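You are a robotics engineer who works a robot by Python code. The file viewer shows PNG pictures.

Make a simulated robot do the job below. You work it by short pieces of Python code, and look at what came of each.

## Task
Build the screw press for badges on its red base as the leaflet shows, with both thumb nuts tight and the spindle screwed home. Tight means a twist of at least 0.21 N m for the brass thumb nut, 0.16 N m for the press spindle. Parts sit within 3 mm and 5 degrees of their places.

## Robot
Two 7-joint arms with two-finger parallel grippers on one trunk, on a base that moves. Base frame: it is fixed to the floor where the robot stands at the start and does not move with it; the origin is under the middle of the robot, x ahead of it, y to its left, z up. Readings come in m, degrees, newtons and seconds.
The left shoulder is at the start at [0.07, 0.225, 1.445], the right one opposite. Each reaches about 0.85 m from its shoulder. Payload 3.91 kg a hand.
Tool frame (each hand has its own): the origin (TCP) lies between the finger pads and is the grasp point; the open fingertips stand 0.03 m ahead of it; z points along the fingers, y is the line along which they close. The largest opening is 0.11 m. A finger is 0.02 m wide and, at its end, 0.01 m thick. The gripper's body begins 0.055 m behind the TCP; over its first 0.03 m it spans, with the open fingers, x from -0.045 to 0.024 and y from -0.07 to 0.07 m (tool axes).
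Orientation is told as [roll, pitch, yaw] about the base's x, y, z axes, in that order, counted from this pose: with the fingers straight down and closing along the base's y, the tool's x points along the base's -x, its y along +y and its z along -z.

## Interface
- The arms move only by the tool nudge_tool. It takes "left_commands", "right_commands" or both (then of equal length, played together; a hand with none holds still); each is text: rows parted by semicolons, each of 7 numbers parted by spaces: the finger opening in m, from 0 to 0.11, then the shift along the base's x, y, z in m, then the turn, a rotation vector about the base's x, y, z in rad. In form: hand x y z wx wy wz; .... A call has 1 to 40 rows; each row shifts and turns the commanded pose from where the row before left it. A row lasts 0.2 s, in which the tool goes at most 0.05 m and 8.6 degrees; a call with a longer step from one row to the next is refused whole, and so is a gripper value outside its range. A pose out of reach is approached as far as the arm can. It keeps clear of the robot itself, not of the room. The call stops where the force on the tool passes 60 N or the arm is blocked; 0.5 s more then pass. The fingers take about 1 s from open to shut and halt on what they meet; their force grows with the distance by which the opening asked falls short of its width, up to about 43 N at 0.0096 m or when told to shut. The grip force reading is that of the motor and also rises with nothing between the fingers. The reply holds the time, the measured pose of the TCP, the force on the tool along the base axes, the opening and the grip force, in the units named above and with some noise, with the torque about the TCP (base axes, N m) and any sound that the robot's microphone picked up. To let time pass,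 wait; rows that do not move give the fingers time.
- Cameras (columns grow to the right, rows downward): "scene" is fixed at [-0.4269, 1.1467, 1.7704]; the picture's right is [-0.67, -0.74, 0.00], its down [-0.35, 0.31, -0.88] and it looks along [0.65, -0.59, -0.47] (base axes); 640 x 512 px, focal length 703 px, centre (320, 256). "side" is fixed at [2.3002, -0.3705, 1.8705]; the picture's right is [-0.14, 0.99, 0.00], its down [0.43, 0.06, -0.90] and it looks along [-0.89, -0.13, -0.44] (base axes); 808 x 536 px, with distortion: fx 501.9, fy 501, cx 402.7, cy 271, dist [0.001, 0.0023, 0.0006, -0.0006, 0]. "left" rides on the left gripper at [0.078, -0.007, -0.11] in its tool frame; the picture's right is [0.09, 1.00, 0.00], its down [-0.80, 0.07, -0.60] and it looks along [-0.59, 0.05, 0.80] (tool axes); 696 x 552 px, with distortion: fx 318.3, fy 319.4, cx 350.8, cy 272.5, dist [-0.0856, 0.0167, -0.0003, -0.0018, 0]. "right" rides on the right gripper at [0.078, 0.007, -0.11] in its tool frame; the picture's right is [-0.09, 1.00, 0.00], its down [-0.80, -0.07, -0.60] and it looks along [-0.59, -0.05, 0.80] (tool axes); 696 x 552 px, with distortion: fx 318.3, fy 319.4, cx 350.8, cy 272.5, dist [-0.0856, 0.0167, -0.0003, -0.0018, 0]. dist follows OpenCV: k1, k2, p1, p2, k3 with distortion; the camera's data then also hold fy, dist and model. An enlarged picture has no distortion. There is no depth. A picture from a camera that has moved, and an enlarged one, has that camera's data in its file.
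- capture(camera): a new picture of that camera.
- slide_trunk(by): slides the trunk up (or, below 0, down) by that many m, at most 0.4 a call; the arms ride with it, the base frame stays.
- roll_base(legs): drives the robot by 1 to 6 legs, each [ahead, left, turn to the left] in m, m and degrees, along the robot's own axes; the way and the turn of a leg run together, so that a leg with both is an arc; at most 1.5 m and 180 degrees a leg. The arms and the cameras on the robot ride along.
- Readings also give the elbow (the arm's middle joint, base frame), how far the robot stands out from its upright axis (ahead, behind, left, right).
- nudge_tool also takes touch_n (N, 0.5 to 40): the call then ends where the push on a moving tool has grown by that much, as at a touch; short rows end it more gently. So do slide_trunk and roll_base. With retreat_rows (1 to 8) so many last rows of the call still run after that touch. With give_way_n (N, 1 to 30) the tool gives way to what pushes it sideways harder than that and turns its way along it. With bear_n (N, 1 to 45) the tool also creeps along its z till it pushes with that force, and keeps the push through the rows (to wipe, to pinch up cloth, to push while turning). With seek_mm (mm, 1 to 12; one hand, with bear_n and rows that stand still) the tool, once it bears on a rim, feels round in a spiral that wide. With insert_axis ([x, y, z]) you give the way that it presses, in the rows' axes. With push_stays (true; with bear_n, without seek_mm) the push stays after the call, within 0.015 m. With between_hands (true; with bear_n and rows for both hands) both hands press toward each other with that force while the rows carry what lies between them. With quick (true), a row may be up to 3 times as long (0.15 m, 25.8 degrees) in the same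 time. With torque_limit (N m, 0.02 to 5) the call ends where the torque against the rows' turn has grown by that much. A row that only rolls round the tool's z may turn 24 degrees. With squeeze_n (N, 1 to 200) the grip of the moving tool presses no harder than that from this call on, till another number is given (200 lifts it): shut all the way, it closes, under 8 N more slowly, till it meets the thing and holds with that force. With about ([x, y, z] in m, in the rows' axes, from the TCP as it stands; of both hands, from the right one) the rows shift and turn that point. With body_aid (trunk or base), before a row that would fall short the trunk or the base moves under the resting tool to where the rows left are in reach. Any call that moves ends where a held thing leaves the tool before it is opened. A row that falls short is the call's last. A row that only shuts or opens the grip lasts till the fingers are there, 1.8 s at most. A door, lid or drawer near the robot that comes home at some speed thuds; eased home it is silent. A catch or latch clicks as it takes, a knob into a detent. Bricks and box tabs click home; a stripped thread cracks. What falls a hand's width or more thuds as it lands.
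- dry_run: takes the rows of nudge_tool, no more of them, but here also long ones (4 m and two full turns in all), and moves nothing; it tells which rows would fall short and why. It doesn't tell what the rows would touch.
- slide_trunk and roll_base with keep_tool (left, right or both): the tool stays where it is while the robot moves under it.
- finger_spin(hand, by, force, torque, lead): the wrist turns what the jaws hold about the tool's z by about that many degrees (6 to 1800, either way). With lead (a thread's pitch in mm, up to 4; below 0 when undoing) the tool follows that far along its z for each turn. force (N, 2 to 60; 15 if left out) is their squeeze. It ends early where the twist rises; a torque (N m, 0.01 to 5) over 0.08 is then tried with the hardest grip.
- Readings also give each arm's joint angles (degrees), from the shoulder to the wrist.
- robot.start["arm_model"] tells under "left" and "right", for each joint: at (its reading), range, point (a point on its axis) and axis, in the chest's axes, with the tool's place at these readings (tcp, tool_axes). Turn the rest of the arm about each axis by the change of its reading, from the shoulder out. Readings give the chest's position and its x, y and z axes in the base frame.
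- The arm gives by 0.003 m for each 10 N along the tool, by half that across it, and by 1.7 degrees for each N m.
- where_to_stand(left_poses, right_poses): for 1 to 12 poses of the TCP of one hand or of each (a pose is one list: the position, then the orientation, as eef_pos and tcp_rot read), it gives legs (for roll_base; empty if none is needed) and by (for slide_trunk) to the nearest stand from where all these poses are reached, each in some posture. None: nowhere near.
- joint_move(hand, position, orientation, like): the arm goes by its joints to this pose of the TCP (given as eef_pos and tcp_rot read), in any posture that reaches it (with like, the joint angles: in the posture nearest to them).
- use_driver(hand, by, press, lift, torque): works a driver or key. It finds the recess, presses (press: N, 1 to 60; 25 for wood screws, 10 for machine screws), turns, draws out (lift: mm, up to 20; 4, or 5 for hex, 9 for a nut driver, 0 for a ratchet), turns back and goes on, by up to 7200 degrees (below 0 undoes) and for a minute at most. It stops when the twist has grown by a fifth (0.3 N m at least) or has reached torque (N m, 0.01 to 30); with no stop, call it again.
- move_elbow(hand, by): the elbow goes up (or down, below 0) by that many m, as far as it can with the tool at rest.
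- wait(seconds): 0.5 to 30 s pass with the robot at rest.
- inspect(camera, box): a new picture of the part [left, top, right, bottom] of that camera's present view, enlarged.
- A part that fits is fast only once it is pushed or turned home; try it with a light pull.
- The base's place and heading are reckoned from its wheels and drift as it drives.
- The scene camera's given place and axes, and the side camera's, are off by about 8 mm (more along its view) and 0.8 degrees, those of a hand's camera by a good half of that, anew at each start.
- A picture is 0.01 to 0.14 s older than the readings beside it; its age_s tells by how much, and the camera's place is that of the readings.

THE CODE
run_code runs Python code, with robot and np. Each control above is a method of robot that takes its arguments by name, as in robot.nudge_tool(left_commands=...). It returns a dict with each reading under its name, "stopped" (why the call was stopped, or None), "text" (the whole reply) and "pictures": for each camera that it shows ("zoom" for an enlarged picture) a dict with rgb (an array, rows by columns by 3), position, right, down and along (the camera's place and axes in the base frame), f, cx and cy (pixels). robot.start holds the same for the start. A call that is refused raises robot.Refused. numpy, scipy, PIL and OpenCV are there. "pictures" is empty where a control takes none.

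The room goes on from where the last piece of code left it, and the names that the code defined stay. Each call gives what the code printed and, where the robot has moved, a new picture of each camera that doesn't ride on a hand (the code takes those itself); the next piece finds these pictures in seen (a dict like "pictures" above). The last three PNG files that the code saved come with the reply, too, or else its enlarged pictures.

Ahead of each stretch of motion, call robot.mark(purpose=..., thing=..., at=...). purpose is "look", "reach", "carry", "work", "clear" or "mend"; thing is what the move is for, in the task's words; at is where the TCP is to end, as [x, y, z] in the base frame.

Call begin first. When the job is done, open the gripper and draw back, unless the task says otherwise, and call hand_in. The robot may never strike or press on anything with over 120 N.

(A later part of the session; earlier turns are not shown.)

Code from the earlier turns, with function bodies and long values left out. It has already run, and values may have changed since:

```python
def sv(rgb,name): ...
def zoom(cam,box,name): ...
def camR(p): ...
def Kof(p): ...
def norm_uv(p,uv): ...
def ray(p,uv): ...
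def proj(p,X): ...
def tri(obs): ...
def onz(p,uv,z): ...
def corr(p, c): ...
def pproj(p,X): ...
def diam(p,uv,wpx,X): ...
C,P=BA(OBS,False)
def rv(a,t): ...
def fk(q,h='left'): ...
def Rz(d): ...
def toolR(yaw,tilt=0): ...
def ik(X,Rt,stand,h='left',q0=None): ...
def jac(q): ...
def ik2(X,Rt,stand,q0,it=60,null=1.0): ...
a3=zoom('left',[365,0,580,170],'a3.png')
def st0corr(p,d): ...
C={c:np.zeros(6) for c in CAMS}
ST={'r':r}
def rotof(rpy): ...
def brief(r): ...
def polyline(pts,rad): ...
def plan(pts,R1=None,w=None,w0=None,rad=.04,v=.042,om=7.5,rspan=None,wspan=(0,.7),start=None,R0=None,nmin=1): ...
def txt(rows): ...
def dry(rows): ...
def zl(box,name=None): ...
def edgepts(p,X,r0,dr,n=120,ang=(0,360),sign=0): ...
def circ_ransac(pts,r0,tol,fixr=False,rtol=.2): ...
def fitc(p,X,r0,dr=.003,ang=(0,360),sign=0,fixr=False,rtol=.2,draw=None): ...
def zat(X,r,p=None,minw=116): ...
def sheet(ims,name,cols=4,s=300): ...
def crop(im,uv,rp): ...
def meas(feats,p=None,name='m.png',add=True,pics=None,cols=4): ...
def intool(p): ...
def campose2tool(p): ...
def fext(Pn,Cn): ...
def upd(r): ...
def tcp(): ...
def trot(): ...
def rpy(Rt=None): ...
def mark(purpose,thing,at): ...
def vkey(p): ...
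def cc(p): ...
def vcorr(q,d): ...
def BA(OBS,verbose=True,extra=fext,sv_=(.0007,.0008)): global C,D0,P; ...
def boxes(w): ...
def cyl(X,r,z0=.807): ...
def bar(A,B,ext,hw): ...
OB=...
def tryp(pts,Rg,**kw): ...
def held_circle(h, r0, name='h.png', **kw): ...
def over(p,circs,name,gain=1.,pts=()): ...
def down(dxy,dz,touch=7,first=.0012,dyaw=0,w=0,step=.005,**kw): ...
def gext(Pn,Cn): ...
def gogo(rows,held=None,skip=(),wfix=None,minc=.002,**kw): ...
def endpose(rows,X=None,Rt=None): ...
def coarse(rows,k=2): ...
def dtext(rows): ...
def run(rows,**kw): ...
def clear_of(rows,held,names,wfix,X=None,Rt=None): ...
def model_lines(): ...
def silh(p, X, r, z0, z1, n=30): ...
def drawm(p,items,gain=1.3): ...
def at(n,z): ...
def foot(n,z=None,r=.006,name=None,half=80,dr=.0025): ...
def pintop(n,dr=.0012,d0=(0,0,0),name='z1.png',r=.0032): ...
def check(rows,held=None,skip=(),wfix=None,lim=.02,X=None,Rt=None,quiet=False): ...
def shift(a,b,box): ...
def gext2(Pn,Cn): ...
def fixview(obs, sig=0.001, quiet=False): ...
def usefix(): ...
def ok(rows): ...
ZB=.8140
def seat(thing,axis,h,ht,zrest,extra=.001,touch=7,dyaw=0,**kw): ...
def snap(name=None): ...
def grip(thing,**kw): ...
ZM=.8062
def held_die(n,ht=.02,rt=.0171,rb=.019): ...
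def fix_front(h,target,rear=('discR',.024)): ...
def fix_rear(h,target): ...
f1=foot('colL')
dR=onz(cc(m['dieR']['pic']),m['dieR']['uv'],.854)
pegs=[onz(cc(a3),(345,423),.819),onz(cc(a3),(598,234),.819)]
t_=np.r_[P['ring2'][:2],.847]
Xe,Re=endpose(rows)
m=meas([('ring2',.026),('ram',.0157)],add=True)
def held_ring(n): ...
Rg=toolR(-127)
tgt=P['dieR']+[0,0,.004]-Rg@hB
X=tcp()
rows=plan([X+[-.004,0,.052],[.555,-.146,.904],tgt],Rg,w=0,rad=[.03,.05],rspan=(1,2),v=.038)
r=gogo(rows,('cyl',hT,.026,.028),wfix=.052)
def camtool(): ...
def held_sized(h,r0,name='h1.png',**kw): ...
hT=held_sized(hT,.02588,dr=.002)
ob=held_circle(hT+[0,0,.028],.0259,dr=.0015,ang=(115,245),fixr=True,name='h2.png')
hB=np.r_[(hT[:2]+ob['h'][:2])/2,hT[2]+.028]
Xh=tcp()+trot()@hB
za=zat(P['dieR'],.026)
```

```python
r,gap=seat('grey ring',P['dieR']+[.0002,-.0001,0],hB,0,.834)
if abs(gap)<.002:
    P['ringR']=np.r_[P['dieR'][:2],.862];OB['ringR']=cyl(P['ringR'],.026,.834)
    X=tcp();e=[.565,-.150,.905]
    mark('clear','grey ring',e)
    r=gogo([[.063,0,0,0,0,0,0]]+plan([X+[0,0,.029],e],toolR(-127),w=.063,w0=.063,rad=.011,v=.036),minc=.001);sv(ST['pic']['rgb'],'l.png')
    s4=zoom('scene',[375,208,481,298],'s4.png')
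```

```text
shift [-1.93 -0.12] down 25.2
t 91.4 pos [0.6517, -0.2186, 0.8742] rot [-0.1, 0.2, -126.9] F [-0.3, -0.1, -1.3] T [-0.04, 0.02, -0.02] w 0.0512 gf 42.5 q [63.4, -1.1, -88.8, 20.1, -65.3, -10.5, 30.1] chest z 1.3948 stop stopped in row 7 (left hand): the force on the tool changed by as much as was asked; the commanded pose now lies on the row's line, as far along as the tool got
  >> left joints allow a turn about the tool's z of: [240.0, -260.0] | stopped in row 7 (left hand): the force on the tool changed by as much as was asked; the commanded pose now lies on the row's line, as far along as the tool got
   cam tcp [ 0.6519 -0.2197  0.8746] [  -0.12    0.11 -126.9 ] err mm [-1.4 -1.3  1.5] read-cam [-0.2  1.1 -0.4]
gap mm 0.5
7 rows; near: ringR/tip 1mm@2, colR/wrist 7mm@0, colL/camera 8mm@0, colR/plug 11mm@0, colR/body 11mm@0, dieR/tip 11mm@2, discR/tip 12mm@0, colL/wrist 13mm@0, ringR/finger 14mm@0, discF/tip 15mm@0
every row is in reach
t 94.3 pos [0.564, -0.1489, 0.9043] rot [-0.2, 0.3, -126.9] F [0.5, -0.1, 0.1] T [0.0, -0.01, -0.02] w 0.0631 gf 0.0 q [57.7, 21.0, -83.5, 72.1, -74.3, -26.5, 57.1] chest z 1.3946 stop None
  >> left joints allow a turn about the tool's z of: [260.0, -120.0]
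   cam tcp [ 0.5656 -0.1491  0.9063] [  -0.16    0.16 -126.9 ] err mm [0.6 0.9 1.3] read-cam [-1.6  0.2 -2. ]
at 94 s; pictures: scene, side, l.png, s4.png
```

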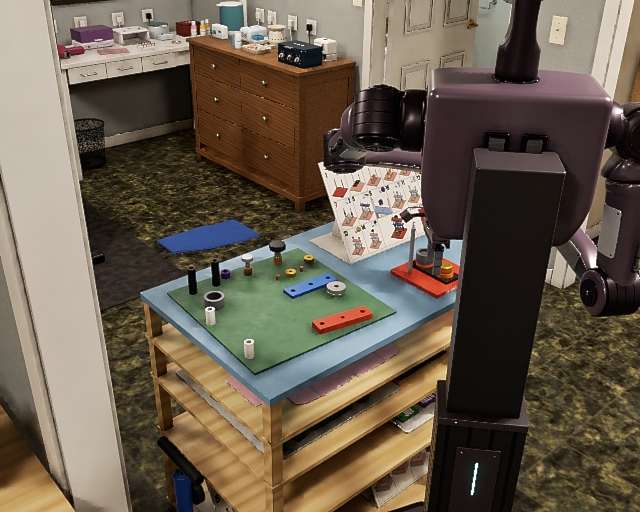

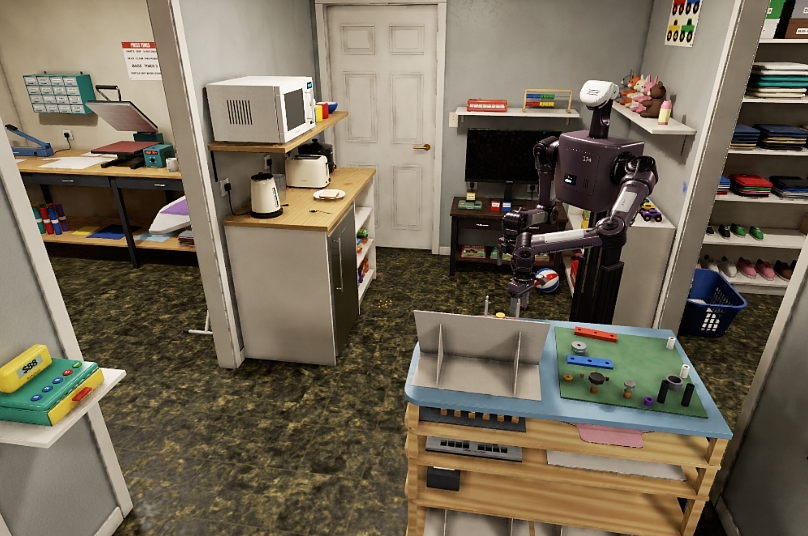

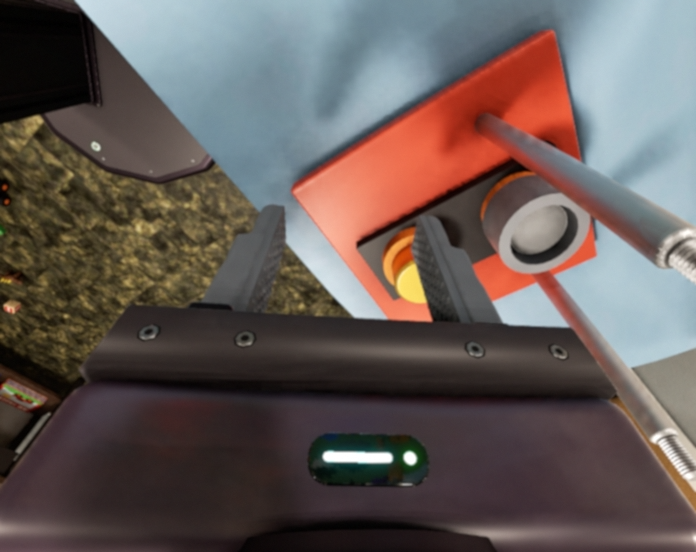

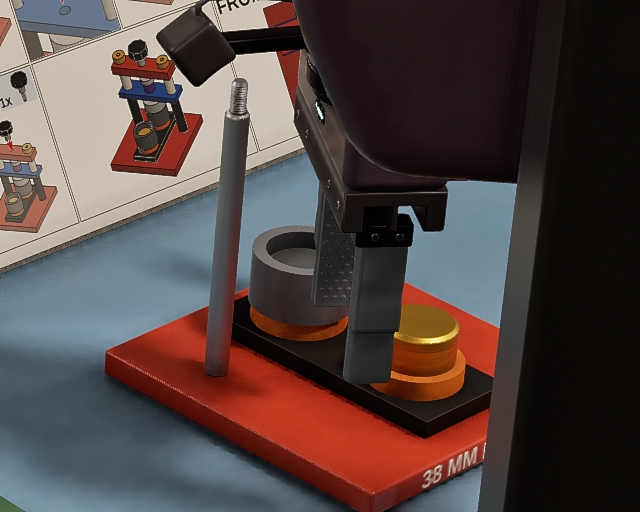

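```python
f1=foot('colL');fixview([(f1['pic'],f1['uv'],at('colL',ZB),3.)])
m=meas([('ringR',.02588,dict(dr=.002))],add=False)
o=m['ringR'];c=cc(o['pic'])['position'];print('by size',c+(o['X']-c)*.02588/o['r']);P['ringR']=o['X']
t_=np.r_[P['ring1'][:2],.847]
rows=plan([[.58,-.07,.905],t_+[-.01,-.012,.052],t_],toolR(-112),w=.066,rad=[.05,.03],rspan=(1,2))
Xe,Re=endpose(rows)
print(dtext(rows+plan([Xe+[0,0,.05],[.56,-.1,.903],P['pinF']+[0,0,.054]],Re,w=0,w0=0,rad=[.03,.05],start=Xe,R0=Re)))
mark('reach','grey ring',t_)
r=gogo(rows);sv(ST['pic']['rgb'],'l.png')
m=meas([('ring1',.026),('wh2',.011),('bt1',.011)],add=True)
print('in tool',trot().T@(m['ring1']['X']-tcp())*1000)
```

```text
foot colL d [-0.8  -0.56] inl 0.91
view shift [ 0.76  0.51 -0.01] res [ 0.1 -0.2] tcp [ 0.5664 -0.1486  0.9062]
ringR [ 0.653  -0.2175  0.862 ] d [-0.52  0.01] D 52.09 inl 0.85 n 120
by size [ 0.6527 -0.2166  0.863 ]
every row is in reach
17 rows; near: ring1/tip 6mm@15, ring1/finger 14mm@16, colL/body 17mm@0, wh2/finger 19mm@16
every row is in reach
t 98.8 pos [0.8646, 0.3395, 0.8447] rot [0.2, -0.3, -112.5] F [-0.5, 0.4, 0.7] T [0.0, -0.02, -0.04] w 0.0661 gf 0.0 q [38.5, 73.3, -88.4, 55.5, -40.8, 13.4, 14.1] chest z 1.3956 stop None
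  >> left joints allow a turn about the tool's z of: [210.0, -360.0]
   cam tcp [0.8651 0.3397 0.8454] [   0.18   -0.21 -112.38] err mm [-1.3 -0.  -1.6] read-cam [-0.5 -0.2 -0.7]
ring1 [0.8665 0.3404 0.8339] d [0.04 0.68] D 52.11 inl 0.97 n 120
wh2 [0.8043 0.3919 0.8462] d [-0.24  1.04] D 22.08 inl 0.97 n 120
bt1 [0.9556 0.35   0.8809] d [1.18 0.23] D 22.05 inl 0.88 n 114
in tool [ 1.2037  0.9441 11.4756]
at 99 s; pictures: scene, side, l.png, m.png
```

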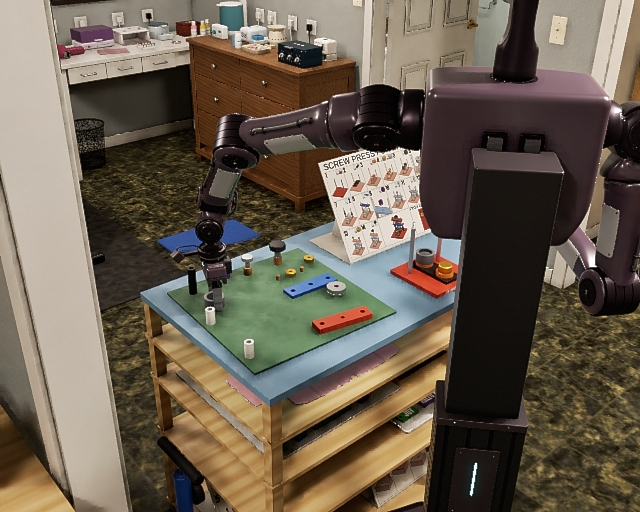

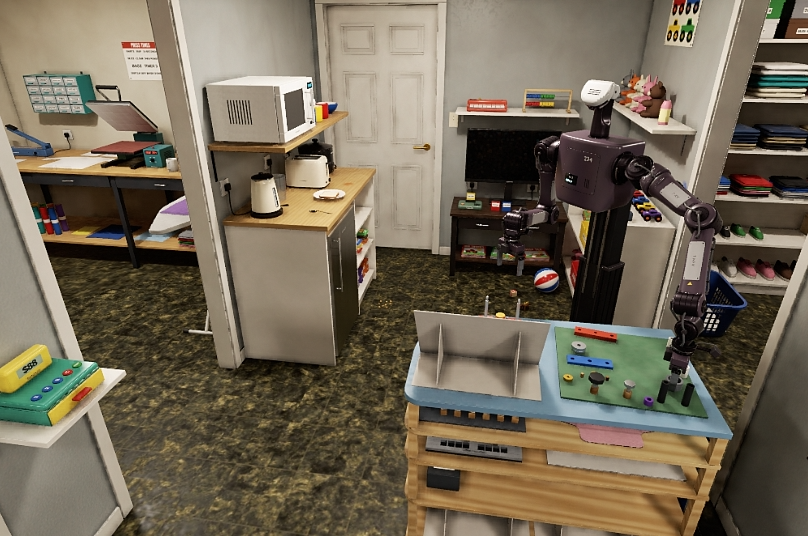

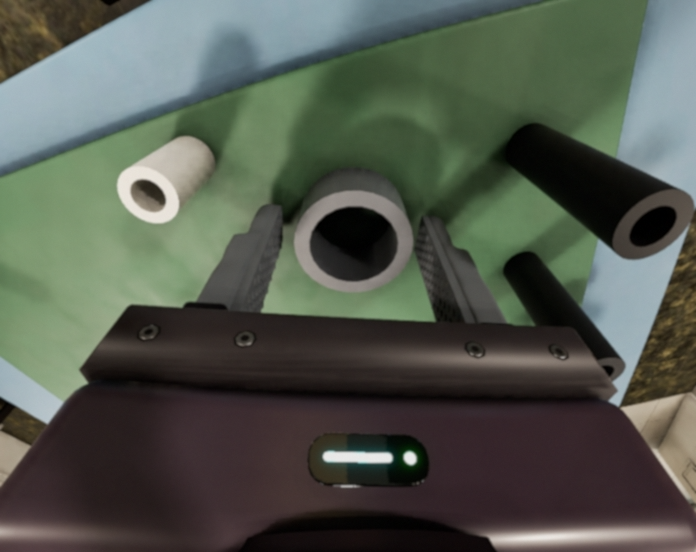

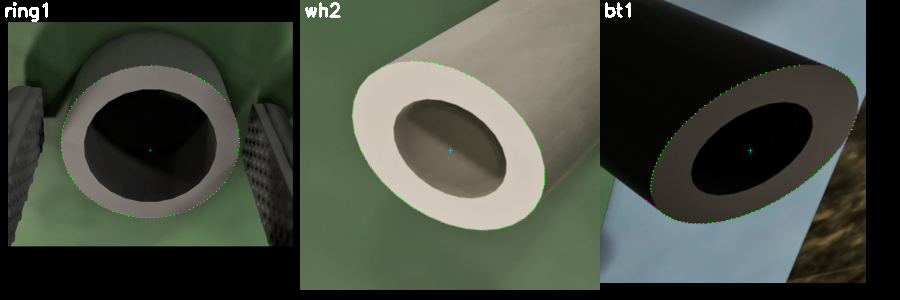

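```python
fixview([(m[n]['pic'],m[n]['uv'],P[n],2) for n in ('ring1','wh2','bt1')])
r=grip('grey ring')
def held_ring(n):
    h=trot().T@(P[n]-tcp());h[1]=0
    hT=held_sized(h,.02588,dr=.002);ob=held_circle(hT+[0,0,.028],.0259,dr=.0015,ang=(115,245),fixr=True,name='h2.png');return hT,np.r_[hT[:2],hT[2]+.028]
hT,hB=held_ring('ring1')
del OB['ring1']
Rg=toolR(-112);tgt=P['dieF']+[0,0,.004]-Rg@hB;X=tcp()
rows=plan([X+[-.003,-.003,.055],[.563,-.10,.904],tgt],Rg,w=0,rad=[.025,.07])
mark('carry','grey ring',tgt)
r=gogo(rows,('cyl',hT,.026,.028),wfix=.052)
if r:
    hT=held_sized(hT,.02588,dr=.002);hB=hT+[0,0,.028]
    fix_front(hB,P['dieF'],('ringR',.02588))
    za=zat(P['dieF'],.026);sv(drawm(za,[('c',P['dieF'],.0168),('c',P['dieF']-[0,0,.002],.019),('c',tcp()+trot()@hB,.0194)]),'z2.png')
```

```text
view shift [-0.32 -1.11 -0.84] res [ 0.6  0.1 -0.1  0.8 -0.2 -0.8] tcp [0.8648 0.3386 0.8446]
t 100.5 pos [0.8635, 0.3396, 0.845] rot [0.1, -0.2, -112.3] F [-0.6, 0.7, 0.0] T [0.0, -0.07, 0.01] w 0.0512 gf 42.9 q [38.5, 73.1, -88.5, 54.9, -41.1, 13.8, 13.8] chest z 1.3956 stop None
  >> left joints allow a turn about the tool's z of: [210.0, -360.0]
   cam tcp [0.8662 0.3407 0.8463] [   0.11   -0.36 -112.34] err mm [1.3 2.2 1.7] read-cam [-2.7 -1.1 -1.3]
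in tool [ 0.62 -0.   11.53] D 51.97 inl 0.81
  by size [ 0.92 -0.03 11.05]
in tool [ 0.74  0.15 39.05] D 51.80 inl 0.59
19 rows; near: dieF/held 4mm@18, colL/body 10mm@16, ringR/tip 11mm@18, dieF/tip 12mm@17, pinF/held 13mm@18
every row is in reach
t 105.4 pos [0.5768, -0.2156, 0.8988] rot [0.1, 0.5, -112.0] F [0.0, 0.5, -0.9] T [-0.02, 0.03, 0.01] w 0.0512 gf 42.6 q [60.8, 6.7, -83.1, 47.3, -71.5, -23.2, 61.6] chest z 1.3954 stop None
  >> left joints allow a turn about the tool's z of: [270.0, -210.0]
   cam tcp [ 0.5778 -0.2171  0.898 ] [   0.09    0.29 -111.91] err mm [-0.9  0.3  1. ] read-cam [-1.   1.5  0.8]
in tool [ 0.94 -0.07 11.05] D 51.65 inl 0.72
  by size [ 0.79 -0.05 11.3 ]
foot colL d [-0.87 -1.25] inl 0.78
ringR [ 0.6516 -0.2181  0.862 ] d [-1.35 -0.65] D 51.74 inl 0.84 n 120
view shift [0.89 1.15 0.81] res [-0.9 -0.4  0.8  0.2] tcp [ 0.5787 -0.216   0.8988]
off [-0.0751 -1.5366 -5.5373]
at 105 s; pictures: scene, side, m.png, z1.png, z2.png
```

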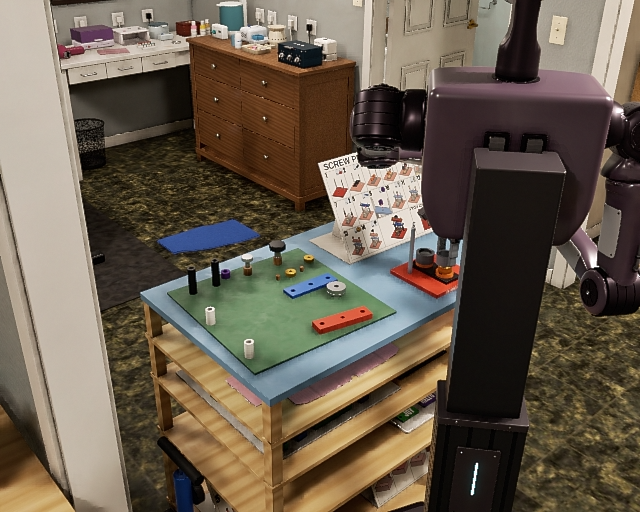

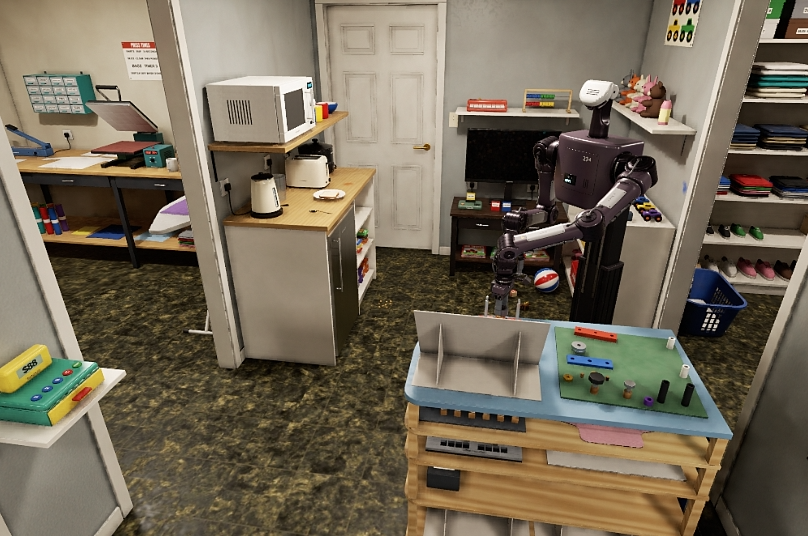

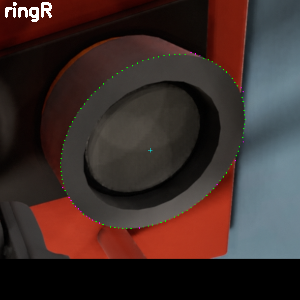

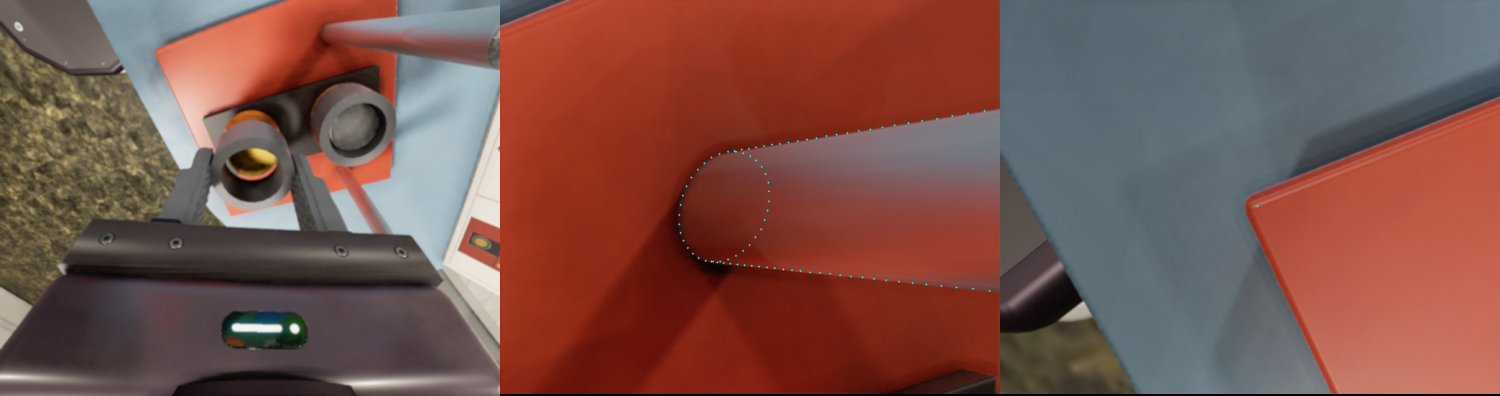

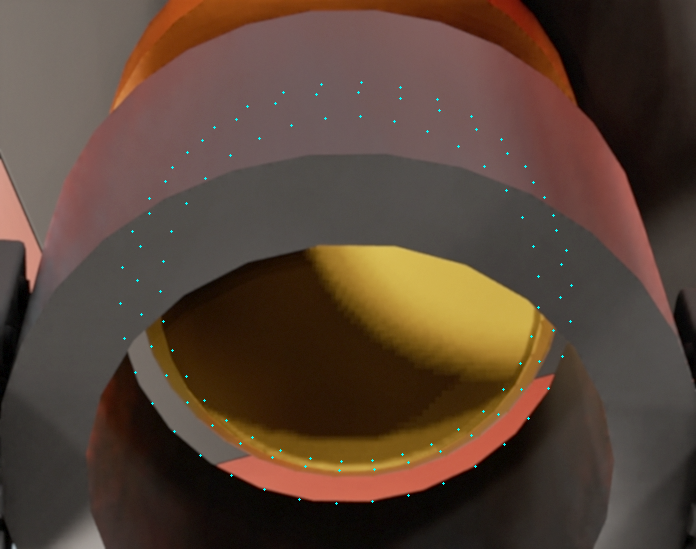

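```python
def retreat(thing,w,up,e,Rg=None,v=.036,**kw):
    X=tcp();Rg=trot() if Rg is None else Rg;n=int(np.ceil((up-.006)/.02))
    rows=[[w,0,0,0,0,0,0]]+[[w,0,0,(up-.006)/n,0,0,0]]*n
    S=X+[0,0,up-.006]
    rows+=plan([X+[0,0,up+.002],e],Rg,w=w,w0=w,rad=.006,v=v,start=S,rspan=(1,2))
    mark('clear',thing,e);r=gogo(rows,**kw);sv(ST['pic']['rgb'],'l.png');return r
P['dieF']=P['dieF']+[.0002,-.0005,0]
r,gap=seat('grey ring',P['dieF'],hB,0,.834)
if abs(gap)<.002:
    P['ringF']=np.r_[P['dieF'][:2],.862];OB['ringF']=cyl(P['ringF'],.026,.834)
    retreat('grey ring',.063,.029,[.568,-.15,.906],toolR(-115))
    s4=zoom('scene',[375,208,481,298],'s4.png')
```

```text
shift [ 0.12 -2.04] down 25.5
t 107.2 pos [0.5777, -0.2179, 0.873] rot [0.1, 0.1, -111.9] F [-1.2, 1.0, 3.0] T [-0.07, 0.06, -0.03] w 0.0512 gf 43.1 q [59.3, 3.4, -84.5, 39.9, -67.3, -21.8, 57.1] chest z 1.395 stop None
  >> left joints allow a turn about the tool's z of: [270.0, -210.0]
   cam tcp [ 0.5779 -0.2193  0.8743] [   0.09    0.08 -111.9 ] err mm [-0.9 -1.3  2. ] read-cam [-0.2  1.4 -1.3]
gap mm 1.0
7 rows; near: ringF/tip 5mm@0, ringR/tip 7mm@0, discF/tip 12mm@0, dieF/tip 12mm@0, ringR/finger 13mm@0, colL/body 13mm@6, ringF/finger 13mm@0, discR/tip 13mm@0, dieR/tip 14mm@0, slide/tip 19mm@0
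every row is in reach
t 110.1 pos [0.5677, -0.1483, 0.902] rot [-0.2, 0.1, -115.1] F [0.4, -0.6, 0.3] T [0.04, 0.03, 0.05] w 0.0629 gf 0.2 q [56.4, 21.0, -81.7, 71.0, -74.4, -27.8, 67.3] chest z 1.396 stop None
  >> left joints allow a turn about the tool's z of: [270.0, -120.0]
   cam tcp [ 0.5689 -0.1497  0.9029] [  -0.12    0.16 -114.96] err mm [ 0.9  0.3 -3.1] read-cam [-1.2  1.4 -0.9]
at 110 s; pictures: scene, side, l.png, s4.png
```

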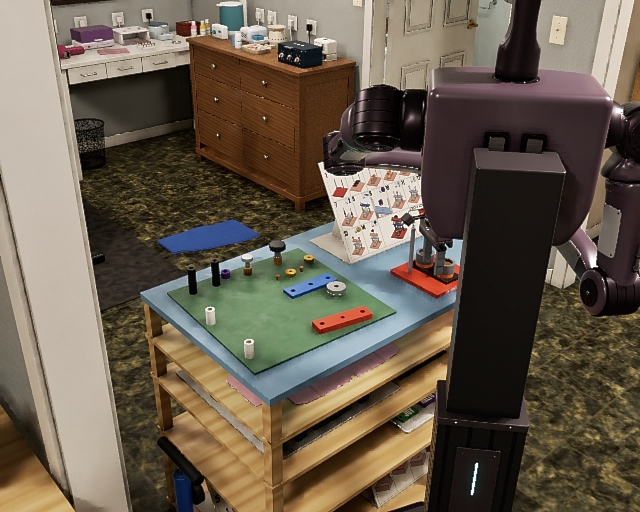

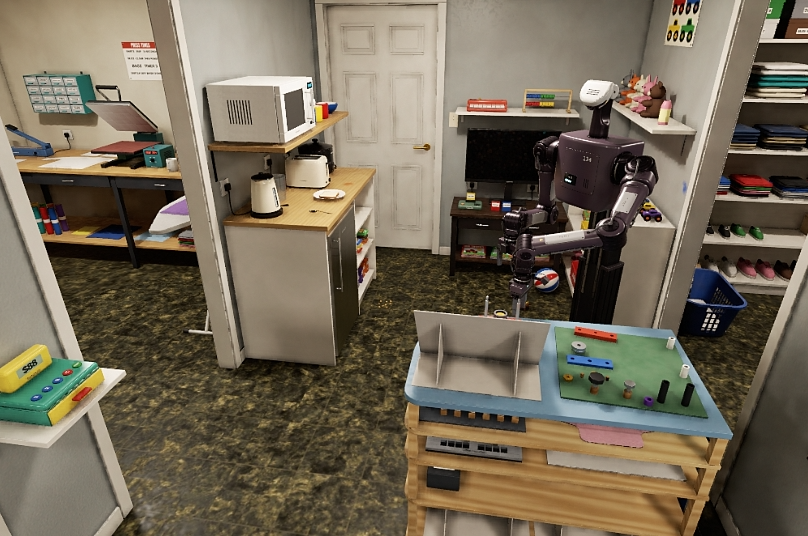

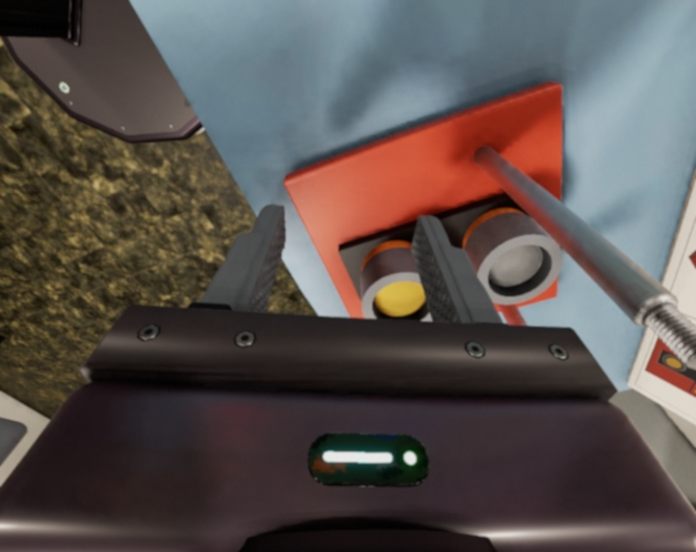

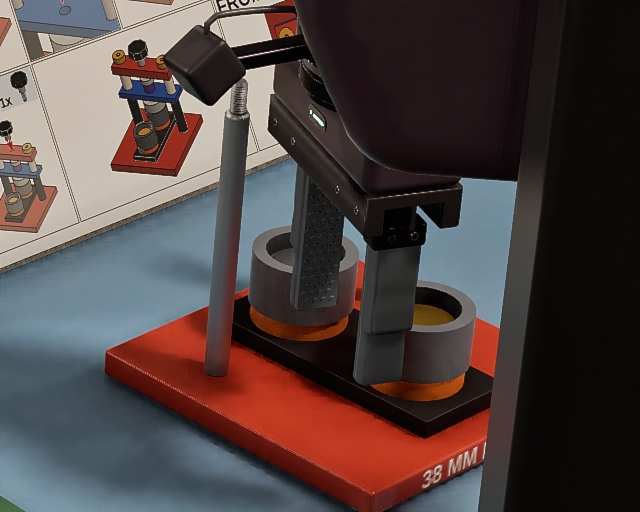

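```python
f1=foot('colL');fixview([(f1['pic'],f1['uv'],at('colL',ZB),3.)])
m=meas([('ringR',.02588,dict(dr=.002))],add=False)
su=zoom('scene',[316,272,356,304],'z1.png');su['cam']='scene';su['st0']=True
si=zoom('side',[555,332,603,364],'z2.png');si['cam']='side';si['st0']=True
U=P['updie'];sheet([drawm(p,[('c',U,.025),('c',U-[0,0,.018],.025),('c',at('updie',ZM),.019)],1.2) for p in (su,si)],'z1.png',2,700)
zoom('scene',[400,140,440,178],'z3.png')
```

```text
foot colL d [-1.3  -0.47] inl 1.00
view shift [1.18 0.48 0.11] res [ 0.3 -0.2] tcp [ 0.57   -0.1492  0.903 ]
ringR [ 0.6528 -0.217   0.862 ] d [-0.17  0.52] D 51.69 inl 0.78 n 120
at 110 s; pictures: z2.png, z1.png, z3.png
```

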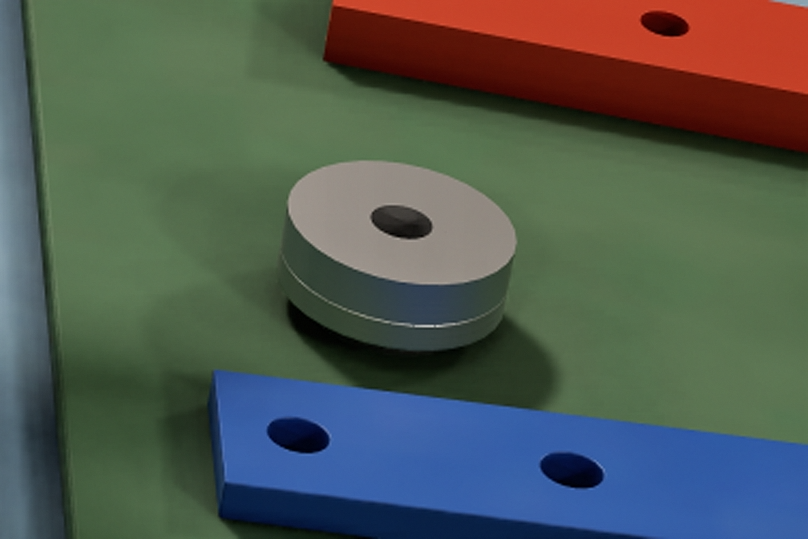

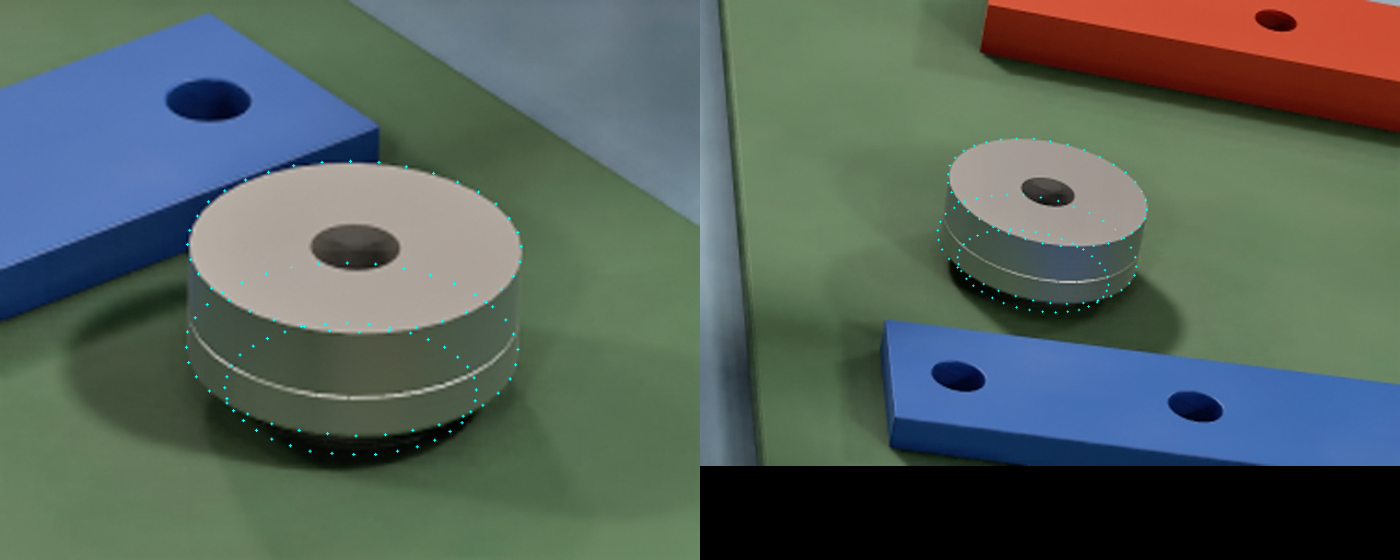

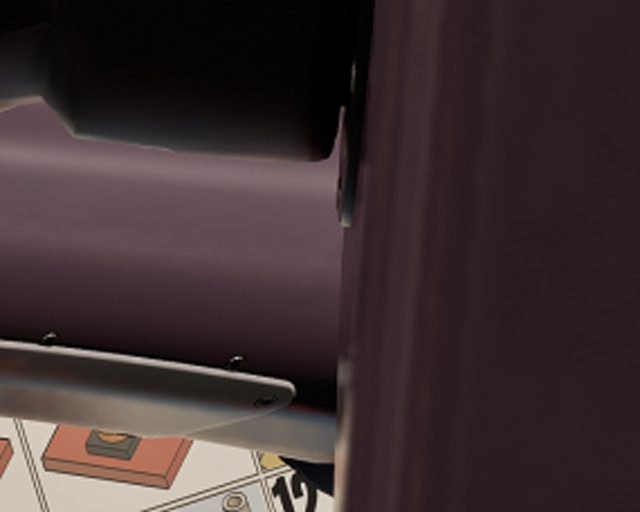

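```python
P['ringR']=(P['ringR']+m['ringR']['X'])/2;print(P['ringR'])
t_=np.r_[P['updie'][:2],.8475]
rows=plan([[.585,-.08,.902],t_+[-.008,-.008,.045],t_],toolR(-124),w=.062,rad=[.05,.03],rspan=(1,2))
mark('reach','upper die',t_)
r=gogo(rows);sv(ST['pic']['rgb'],'l.png')
m=meas([('updie',.0066),('bluL',.0066),('bluM',.0066),('nut1',.0042)],add=True)
hh=trot().T@(m['updie']['X']-tcp());print('in tool',hh*1000)
if np.abs(hh[:2]).max()<.003:
    fixview([(m[n]['pic'],m[n]['uv'],P[n],2) for n in m if m[n]['inl']>.6])
    r=grip('upper die')
    h=trot().T@(P['updie']-tcp());h[1]=0
    hT=held_sized(h,.02488,dr=.002);oh=held_circle(hT,.0066,dr=.001)
```

```text
[ 0.6529 -0.2172  0.862 ]
9 rows; near: updie/tip 5mm@7, blue/tip 7mm@8, colL/body 14mm@0, updie/finger 17mm@8
every row is in reach
t 112.9 pos [0.7065, 0.0616, 0.847] rot [0.2, -0.1, -123.9] F [0.4, 0.2, 0.6] T [0.02, -0.01, -0.03] w 0.0621 gf 0.1 q [46.4, 56.0, -84.3, 82.9, -54.9, -18.9, 34.1] chest z 1.3947 stop None
  >> left joints allow a turn about the tool's z of: [230.0, -150.0]
   cam tcp [0.7082 0.0618 0.8471] [   0.16   -0.2  -123.88] err mm [-2.1 -0.9 -0.4] read-cam [-1.7 -0.2 -0.1]
updie [0.7099 0.0626 0.8313] d [-0.39 -0.04] D 13.45 inl 1.00 n 120
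bluL not seen
bluM [0.7804 0.0915 0.8161] d [0.02 0.11] D 13.40 inl 0.93 n 120
nut1 not seen
in tool [ 1.7186  0.8521 15.7916]
view shift [ 0.17 -0.29 -0.63] res [ 0.3 -0.  -0.2  0. ] tcp [0.7084 0.0615 0.8465]
t 114.2 pos [0.7064, 0.0614, 0.8471] rot [-0.1, -0.3, -124.0] F [-0.3, 0.2, -0.1] T [-0.01, -0.05, -0.02] w 0.0489 gf 42.2 q [46.4, 55.9, -84.2, 82.7, -55.1, -18.6, 34.0] chest z 1.3947 stop None
  >> left joints allow a turn about the tool's z of: [230.0, -150.0]
   cam tcp [0.7079 0.0612 0.8464] [  -0.06   -0.35 -123.89] err mm [-0.5 -0.3 -0.1] read-cam [-1.5  0.2  0.7]
in tool [ 3.21 -0.11 14.45] D 49.42 inl 0.80
  by size [ 2.71 -0.06 15.3 ]
in tool [ 2.72 -0.06 15.3 ] D 13.36 inl 1.00
at 114 s; pictures: scene, side, m.png, h1.png, h.png
```

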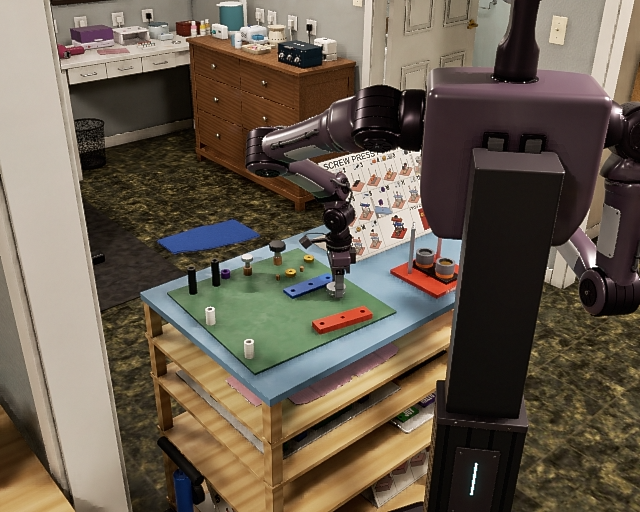

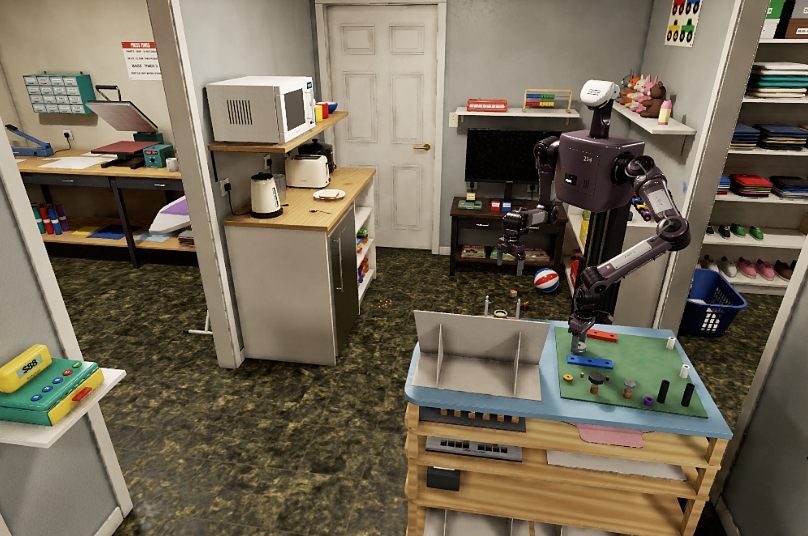

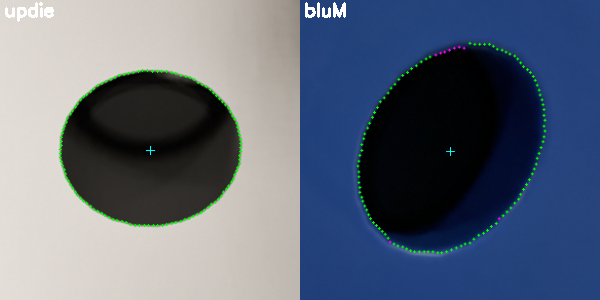

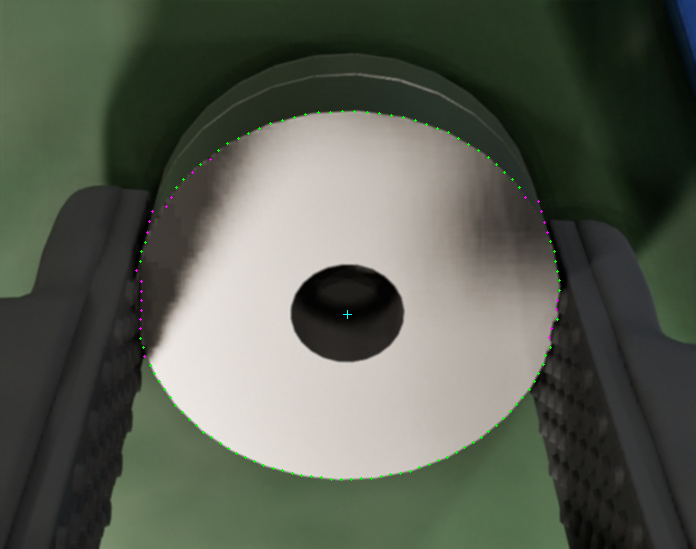

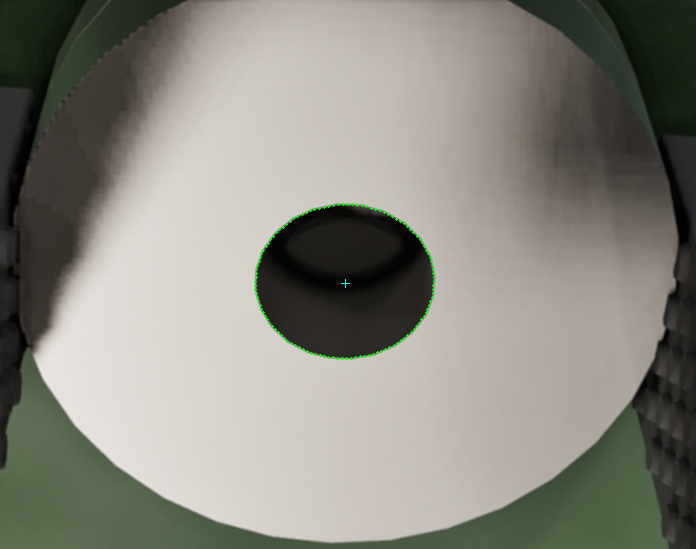

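```python
del OB['updie'];hB=hT+[0,0,.025]
Rg=toolR(-127);tgt=P['ringR']+[0,0,.004]-Rg@hB;X=tcp()
rows=plan([X+[-.004,-.004,.05],[.555,-.144,.911],tgt],Rg,w=0,rad=[.03,.05],rspan=(1,2),v=.038)
mark('carry','upper die',tgt)
r=gogo(rows,('cyl',hT,.025,.025),wfix=.05)
if r:
    oh=held_circle(hT,.0066,dr=.001);hT=oh['h'];hB=hT+[0,0,.025]
    fix_rear(hB,P['ringR'])
    m=meas([('ringR',.02588,dict(dr=.0015,ang=(53-65,53+65),fixr=True))],add=False)
    print('off by ring',(m['ringR']['X']-tcp()-trot()@hB)*1000)
```

```text
13 rows; near: ringR/held 4mm@12, ringF/held 5mm@10, colL/body 10mm@8, colR/body 11mm@12, colR/plug 12mm@12, dieR/held 12mm@12, ringR/tip 13mm@12, dieF/held 14mm@10, blue/tip 14mm@0, ringF/tip 15mm@11
every row is in reach
t 117.3 pos [0.6517, -0.2207, 0.9091] rot [0.3, 0.3, -127.1] F [0.0, 0.5, -0.8] T [-0.01, -0.02, 0.04] w 0.0489 gf 42.9 q [65.1, 5.2, -84.0, 32.9, -70.2, -16.4, 34.9] chest z 1.3942 stop None
  >> left joints allow a turn about the tool's z of: [250.0, -260.0]
   cam tcp [ 0.6517 -0.2202  0.9088] [   0.19    0.3  -126.99] err mm [ 0.5 -0.8  2.5] read-cam [-0.  -0.5  0.3]
in tool [ 2.73 -0.06 15.3 ] D 13.36 inl 0.91
foot colL d [-1.01  0.41] inl 0.88
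top [-0.0011  0.0003  0.    ] 0.0029905369557296714 1.0
view shift [ 0.94 -0.38 -0.2 ] res [ 0.2  0.  -0.1 -0.1] tcp [ 0.6527 -0.2206  0.9086]
off [-1.6389  1.1108 -6.3315]
ringR [ 0.6531 -0.2171  0.862 ] d [0.22 0.07] D 51.76 inl 0.89 n 120
off by ring [-1.4213  1.1821 -6.3315]
at 117 s; pictures: scene, side, h.png, z1.png, m.png
```

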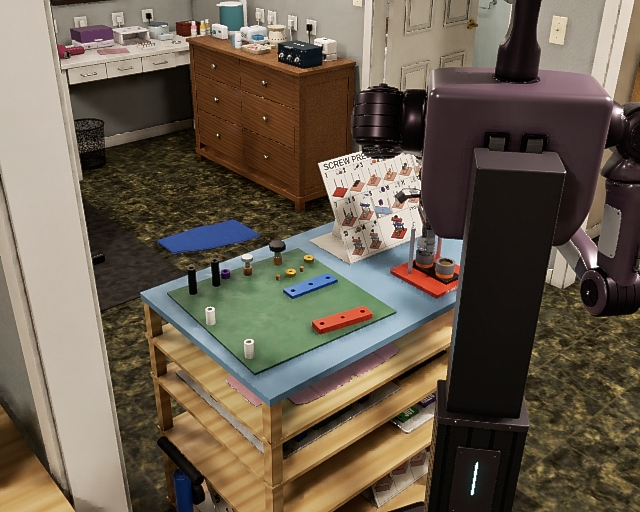

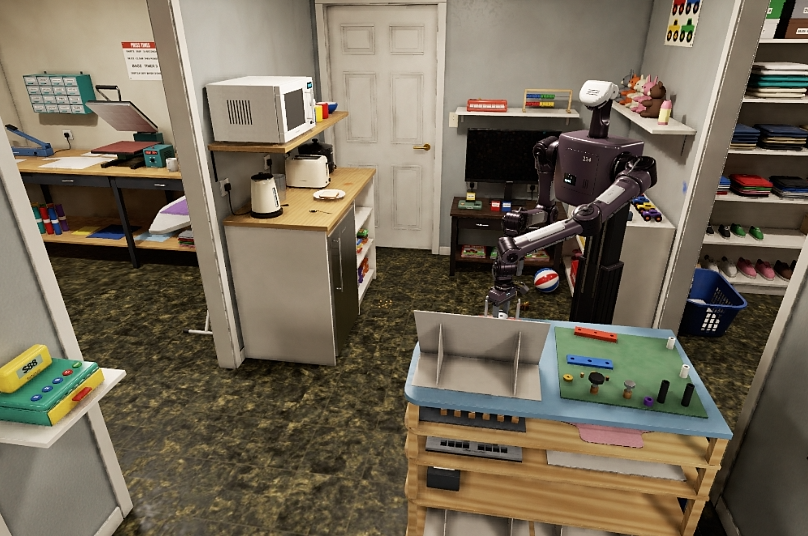

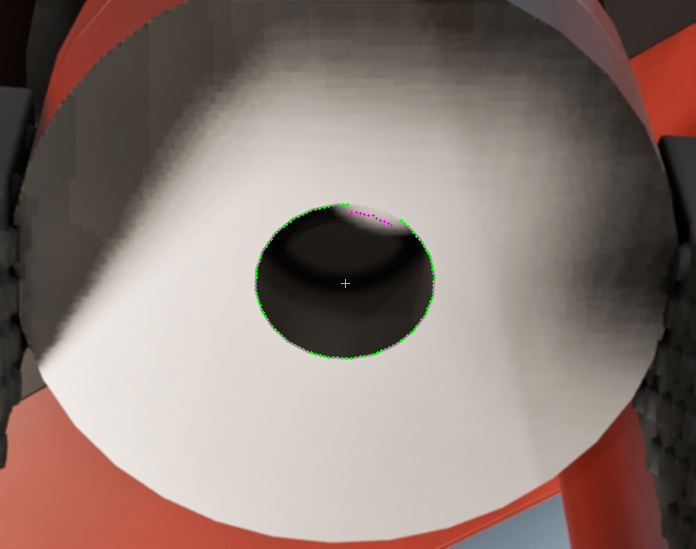

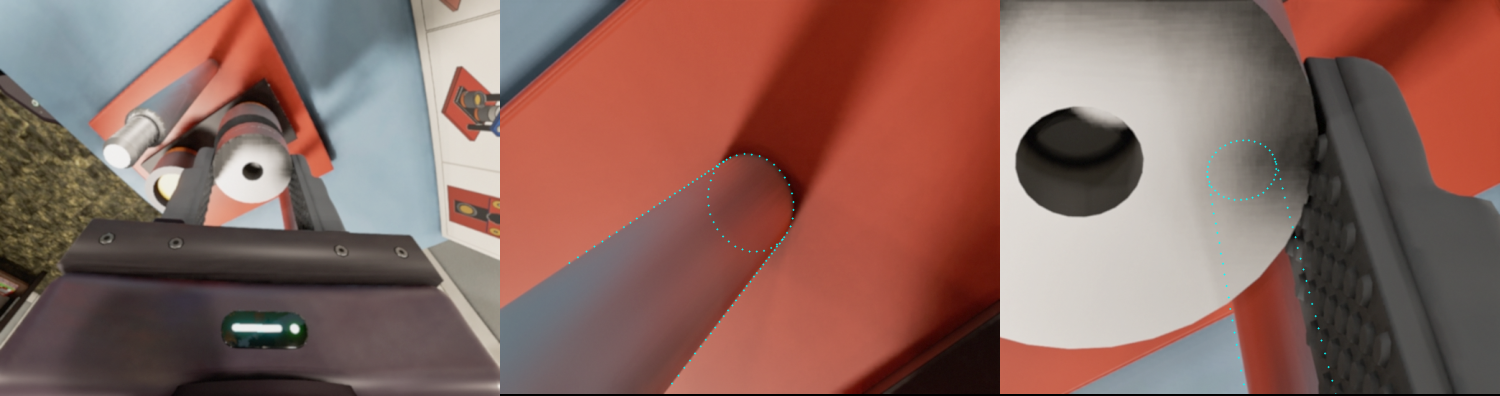

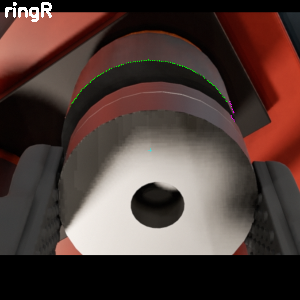

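```python
P['ringR']=m['ringR']['X']
r,gap=seat('upper die',P['ringR']+[.0002,0,0],hB,0,.855)
s4=zoom('scene',[375,208,481,298],'s4.png');sv(ST['pic']['rgb'],'l.png')
```

```text
shift [-1.22  1.18] down 13.3
t 118.5 pos [0.6495, -0.2198, 0.8952] rot [0.1, 0.1, -127.1] F [1.2, 0.1, 2.9] T [-0.01, 0.08, 0.01] w 0.0489 gf 42.6 q [64.1, 3.6, -84.6, 29.4, -68.4, -15.6, 32.9] chest z 1.3938 stop None
  >> left joints allow a turn about the tool's z of: [250.0, -260.0]
   cam tcp [ 0.6507 -0.2186  0.8954] [   0.06    0.1  -127.04] err mm [-0.7  0.9  1.1] read-cam [-1.2 -1.2 -0.2]
gap mm 0.1
at 119 s; pictures: scene, side, s4.png, l.png
```

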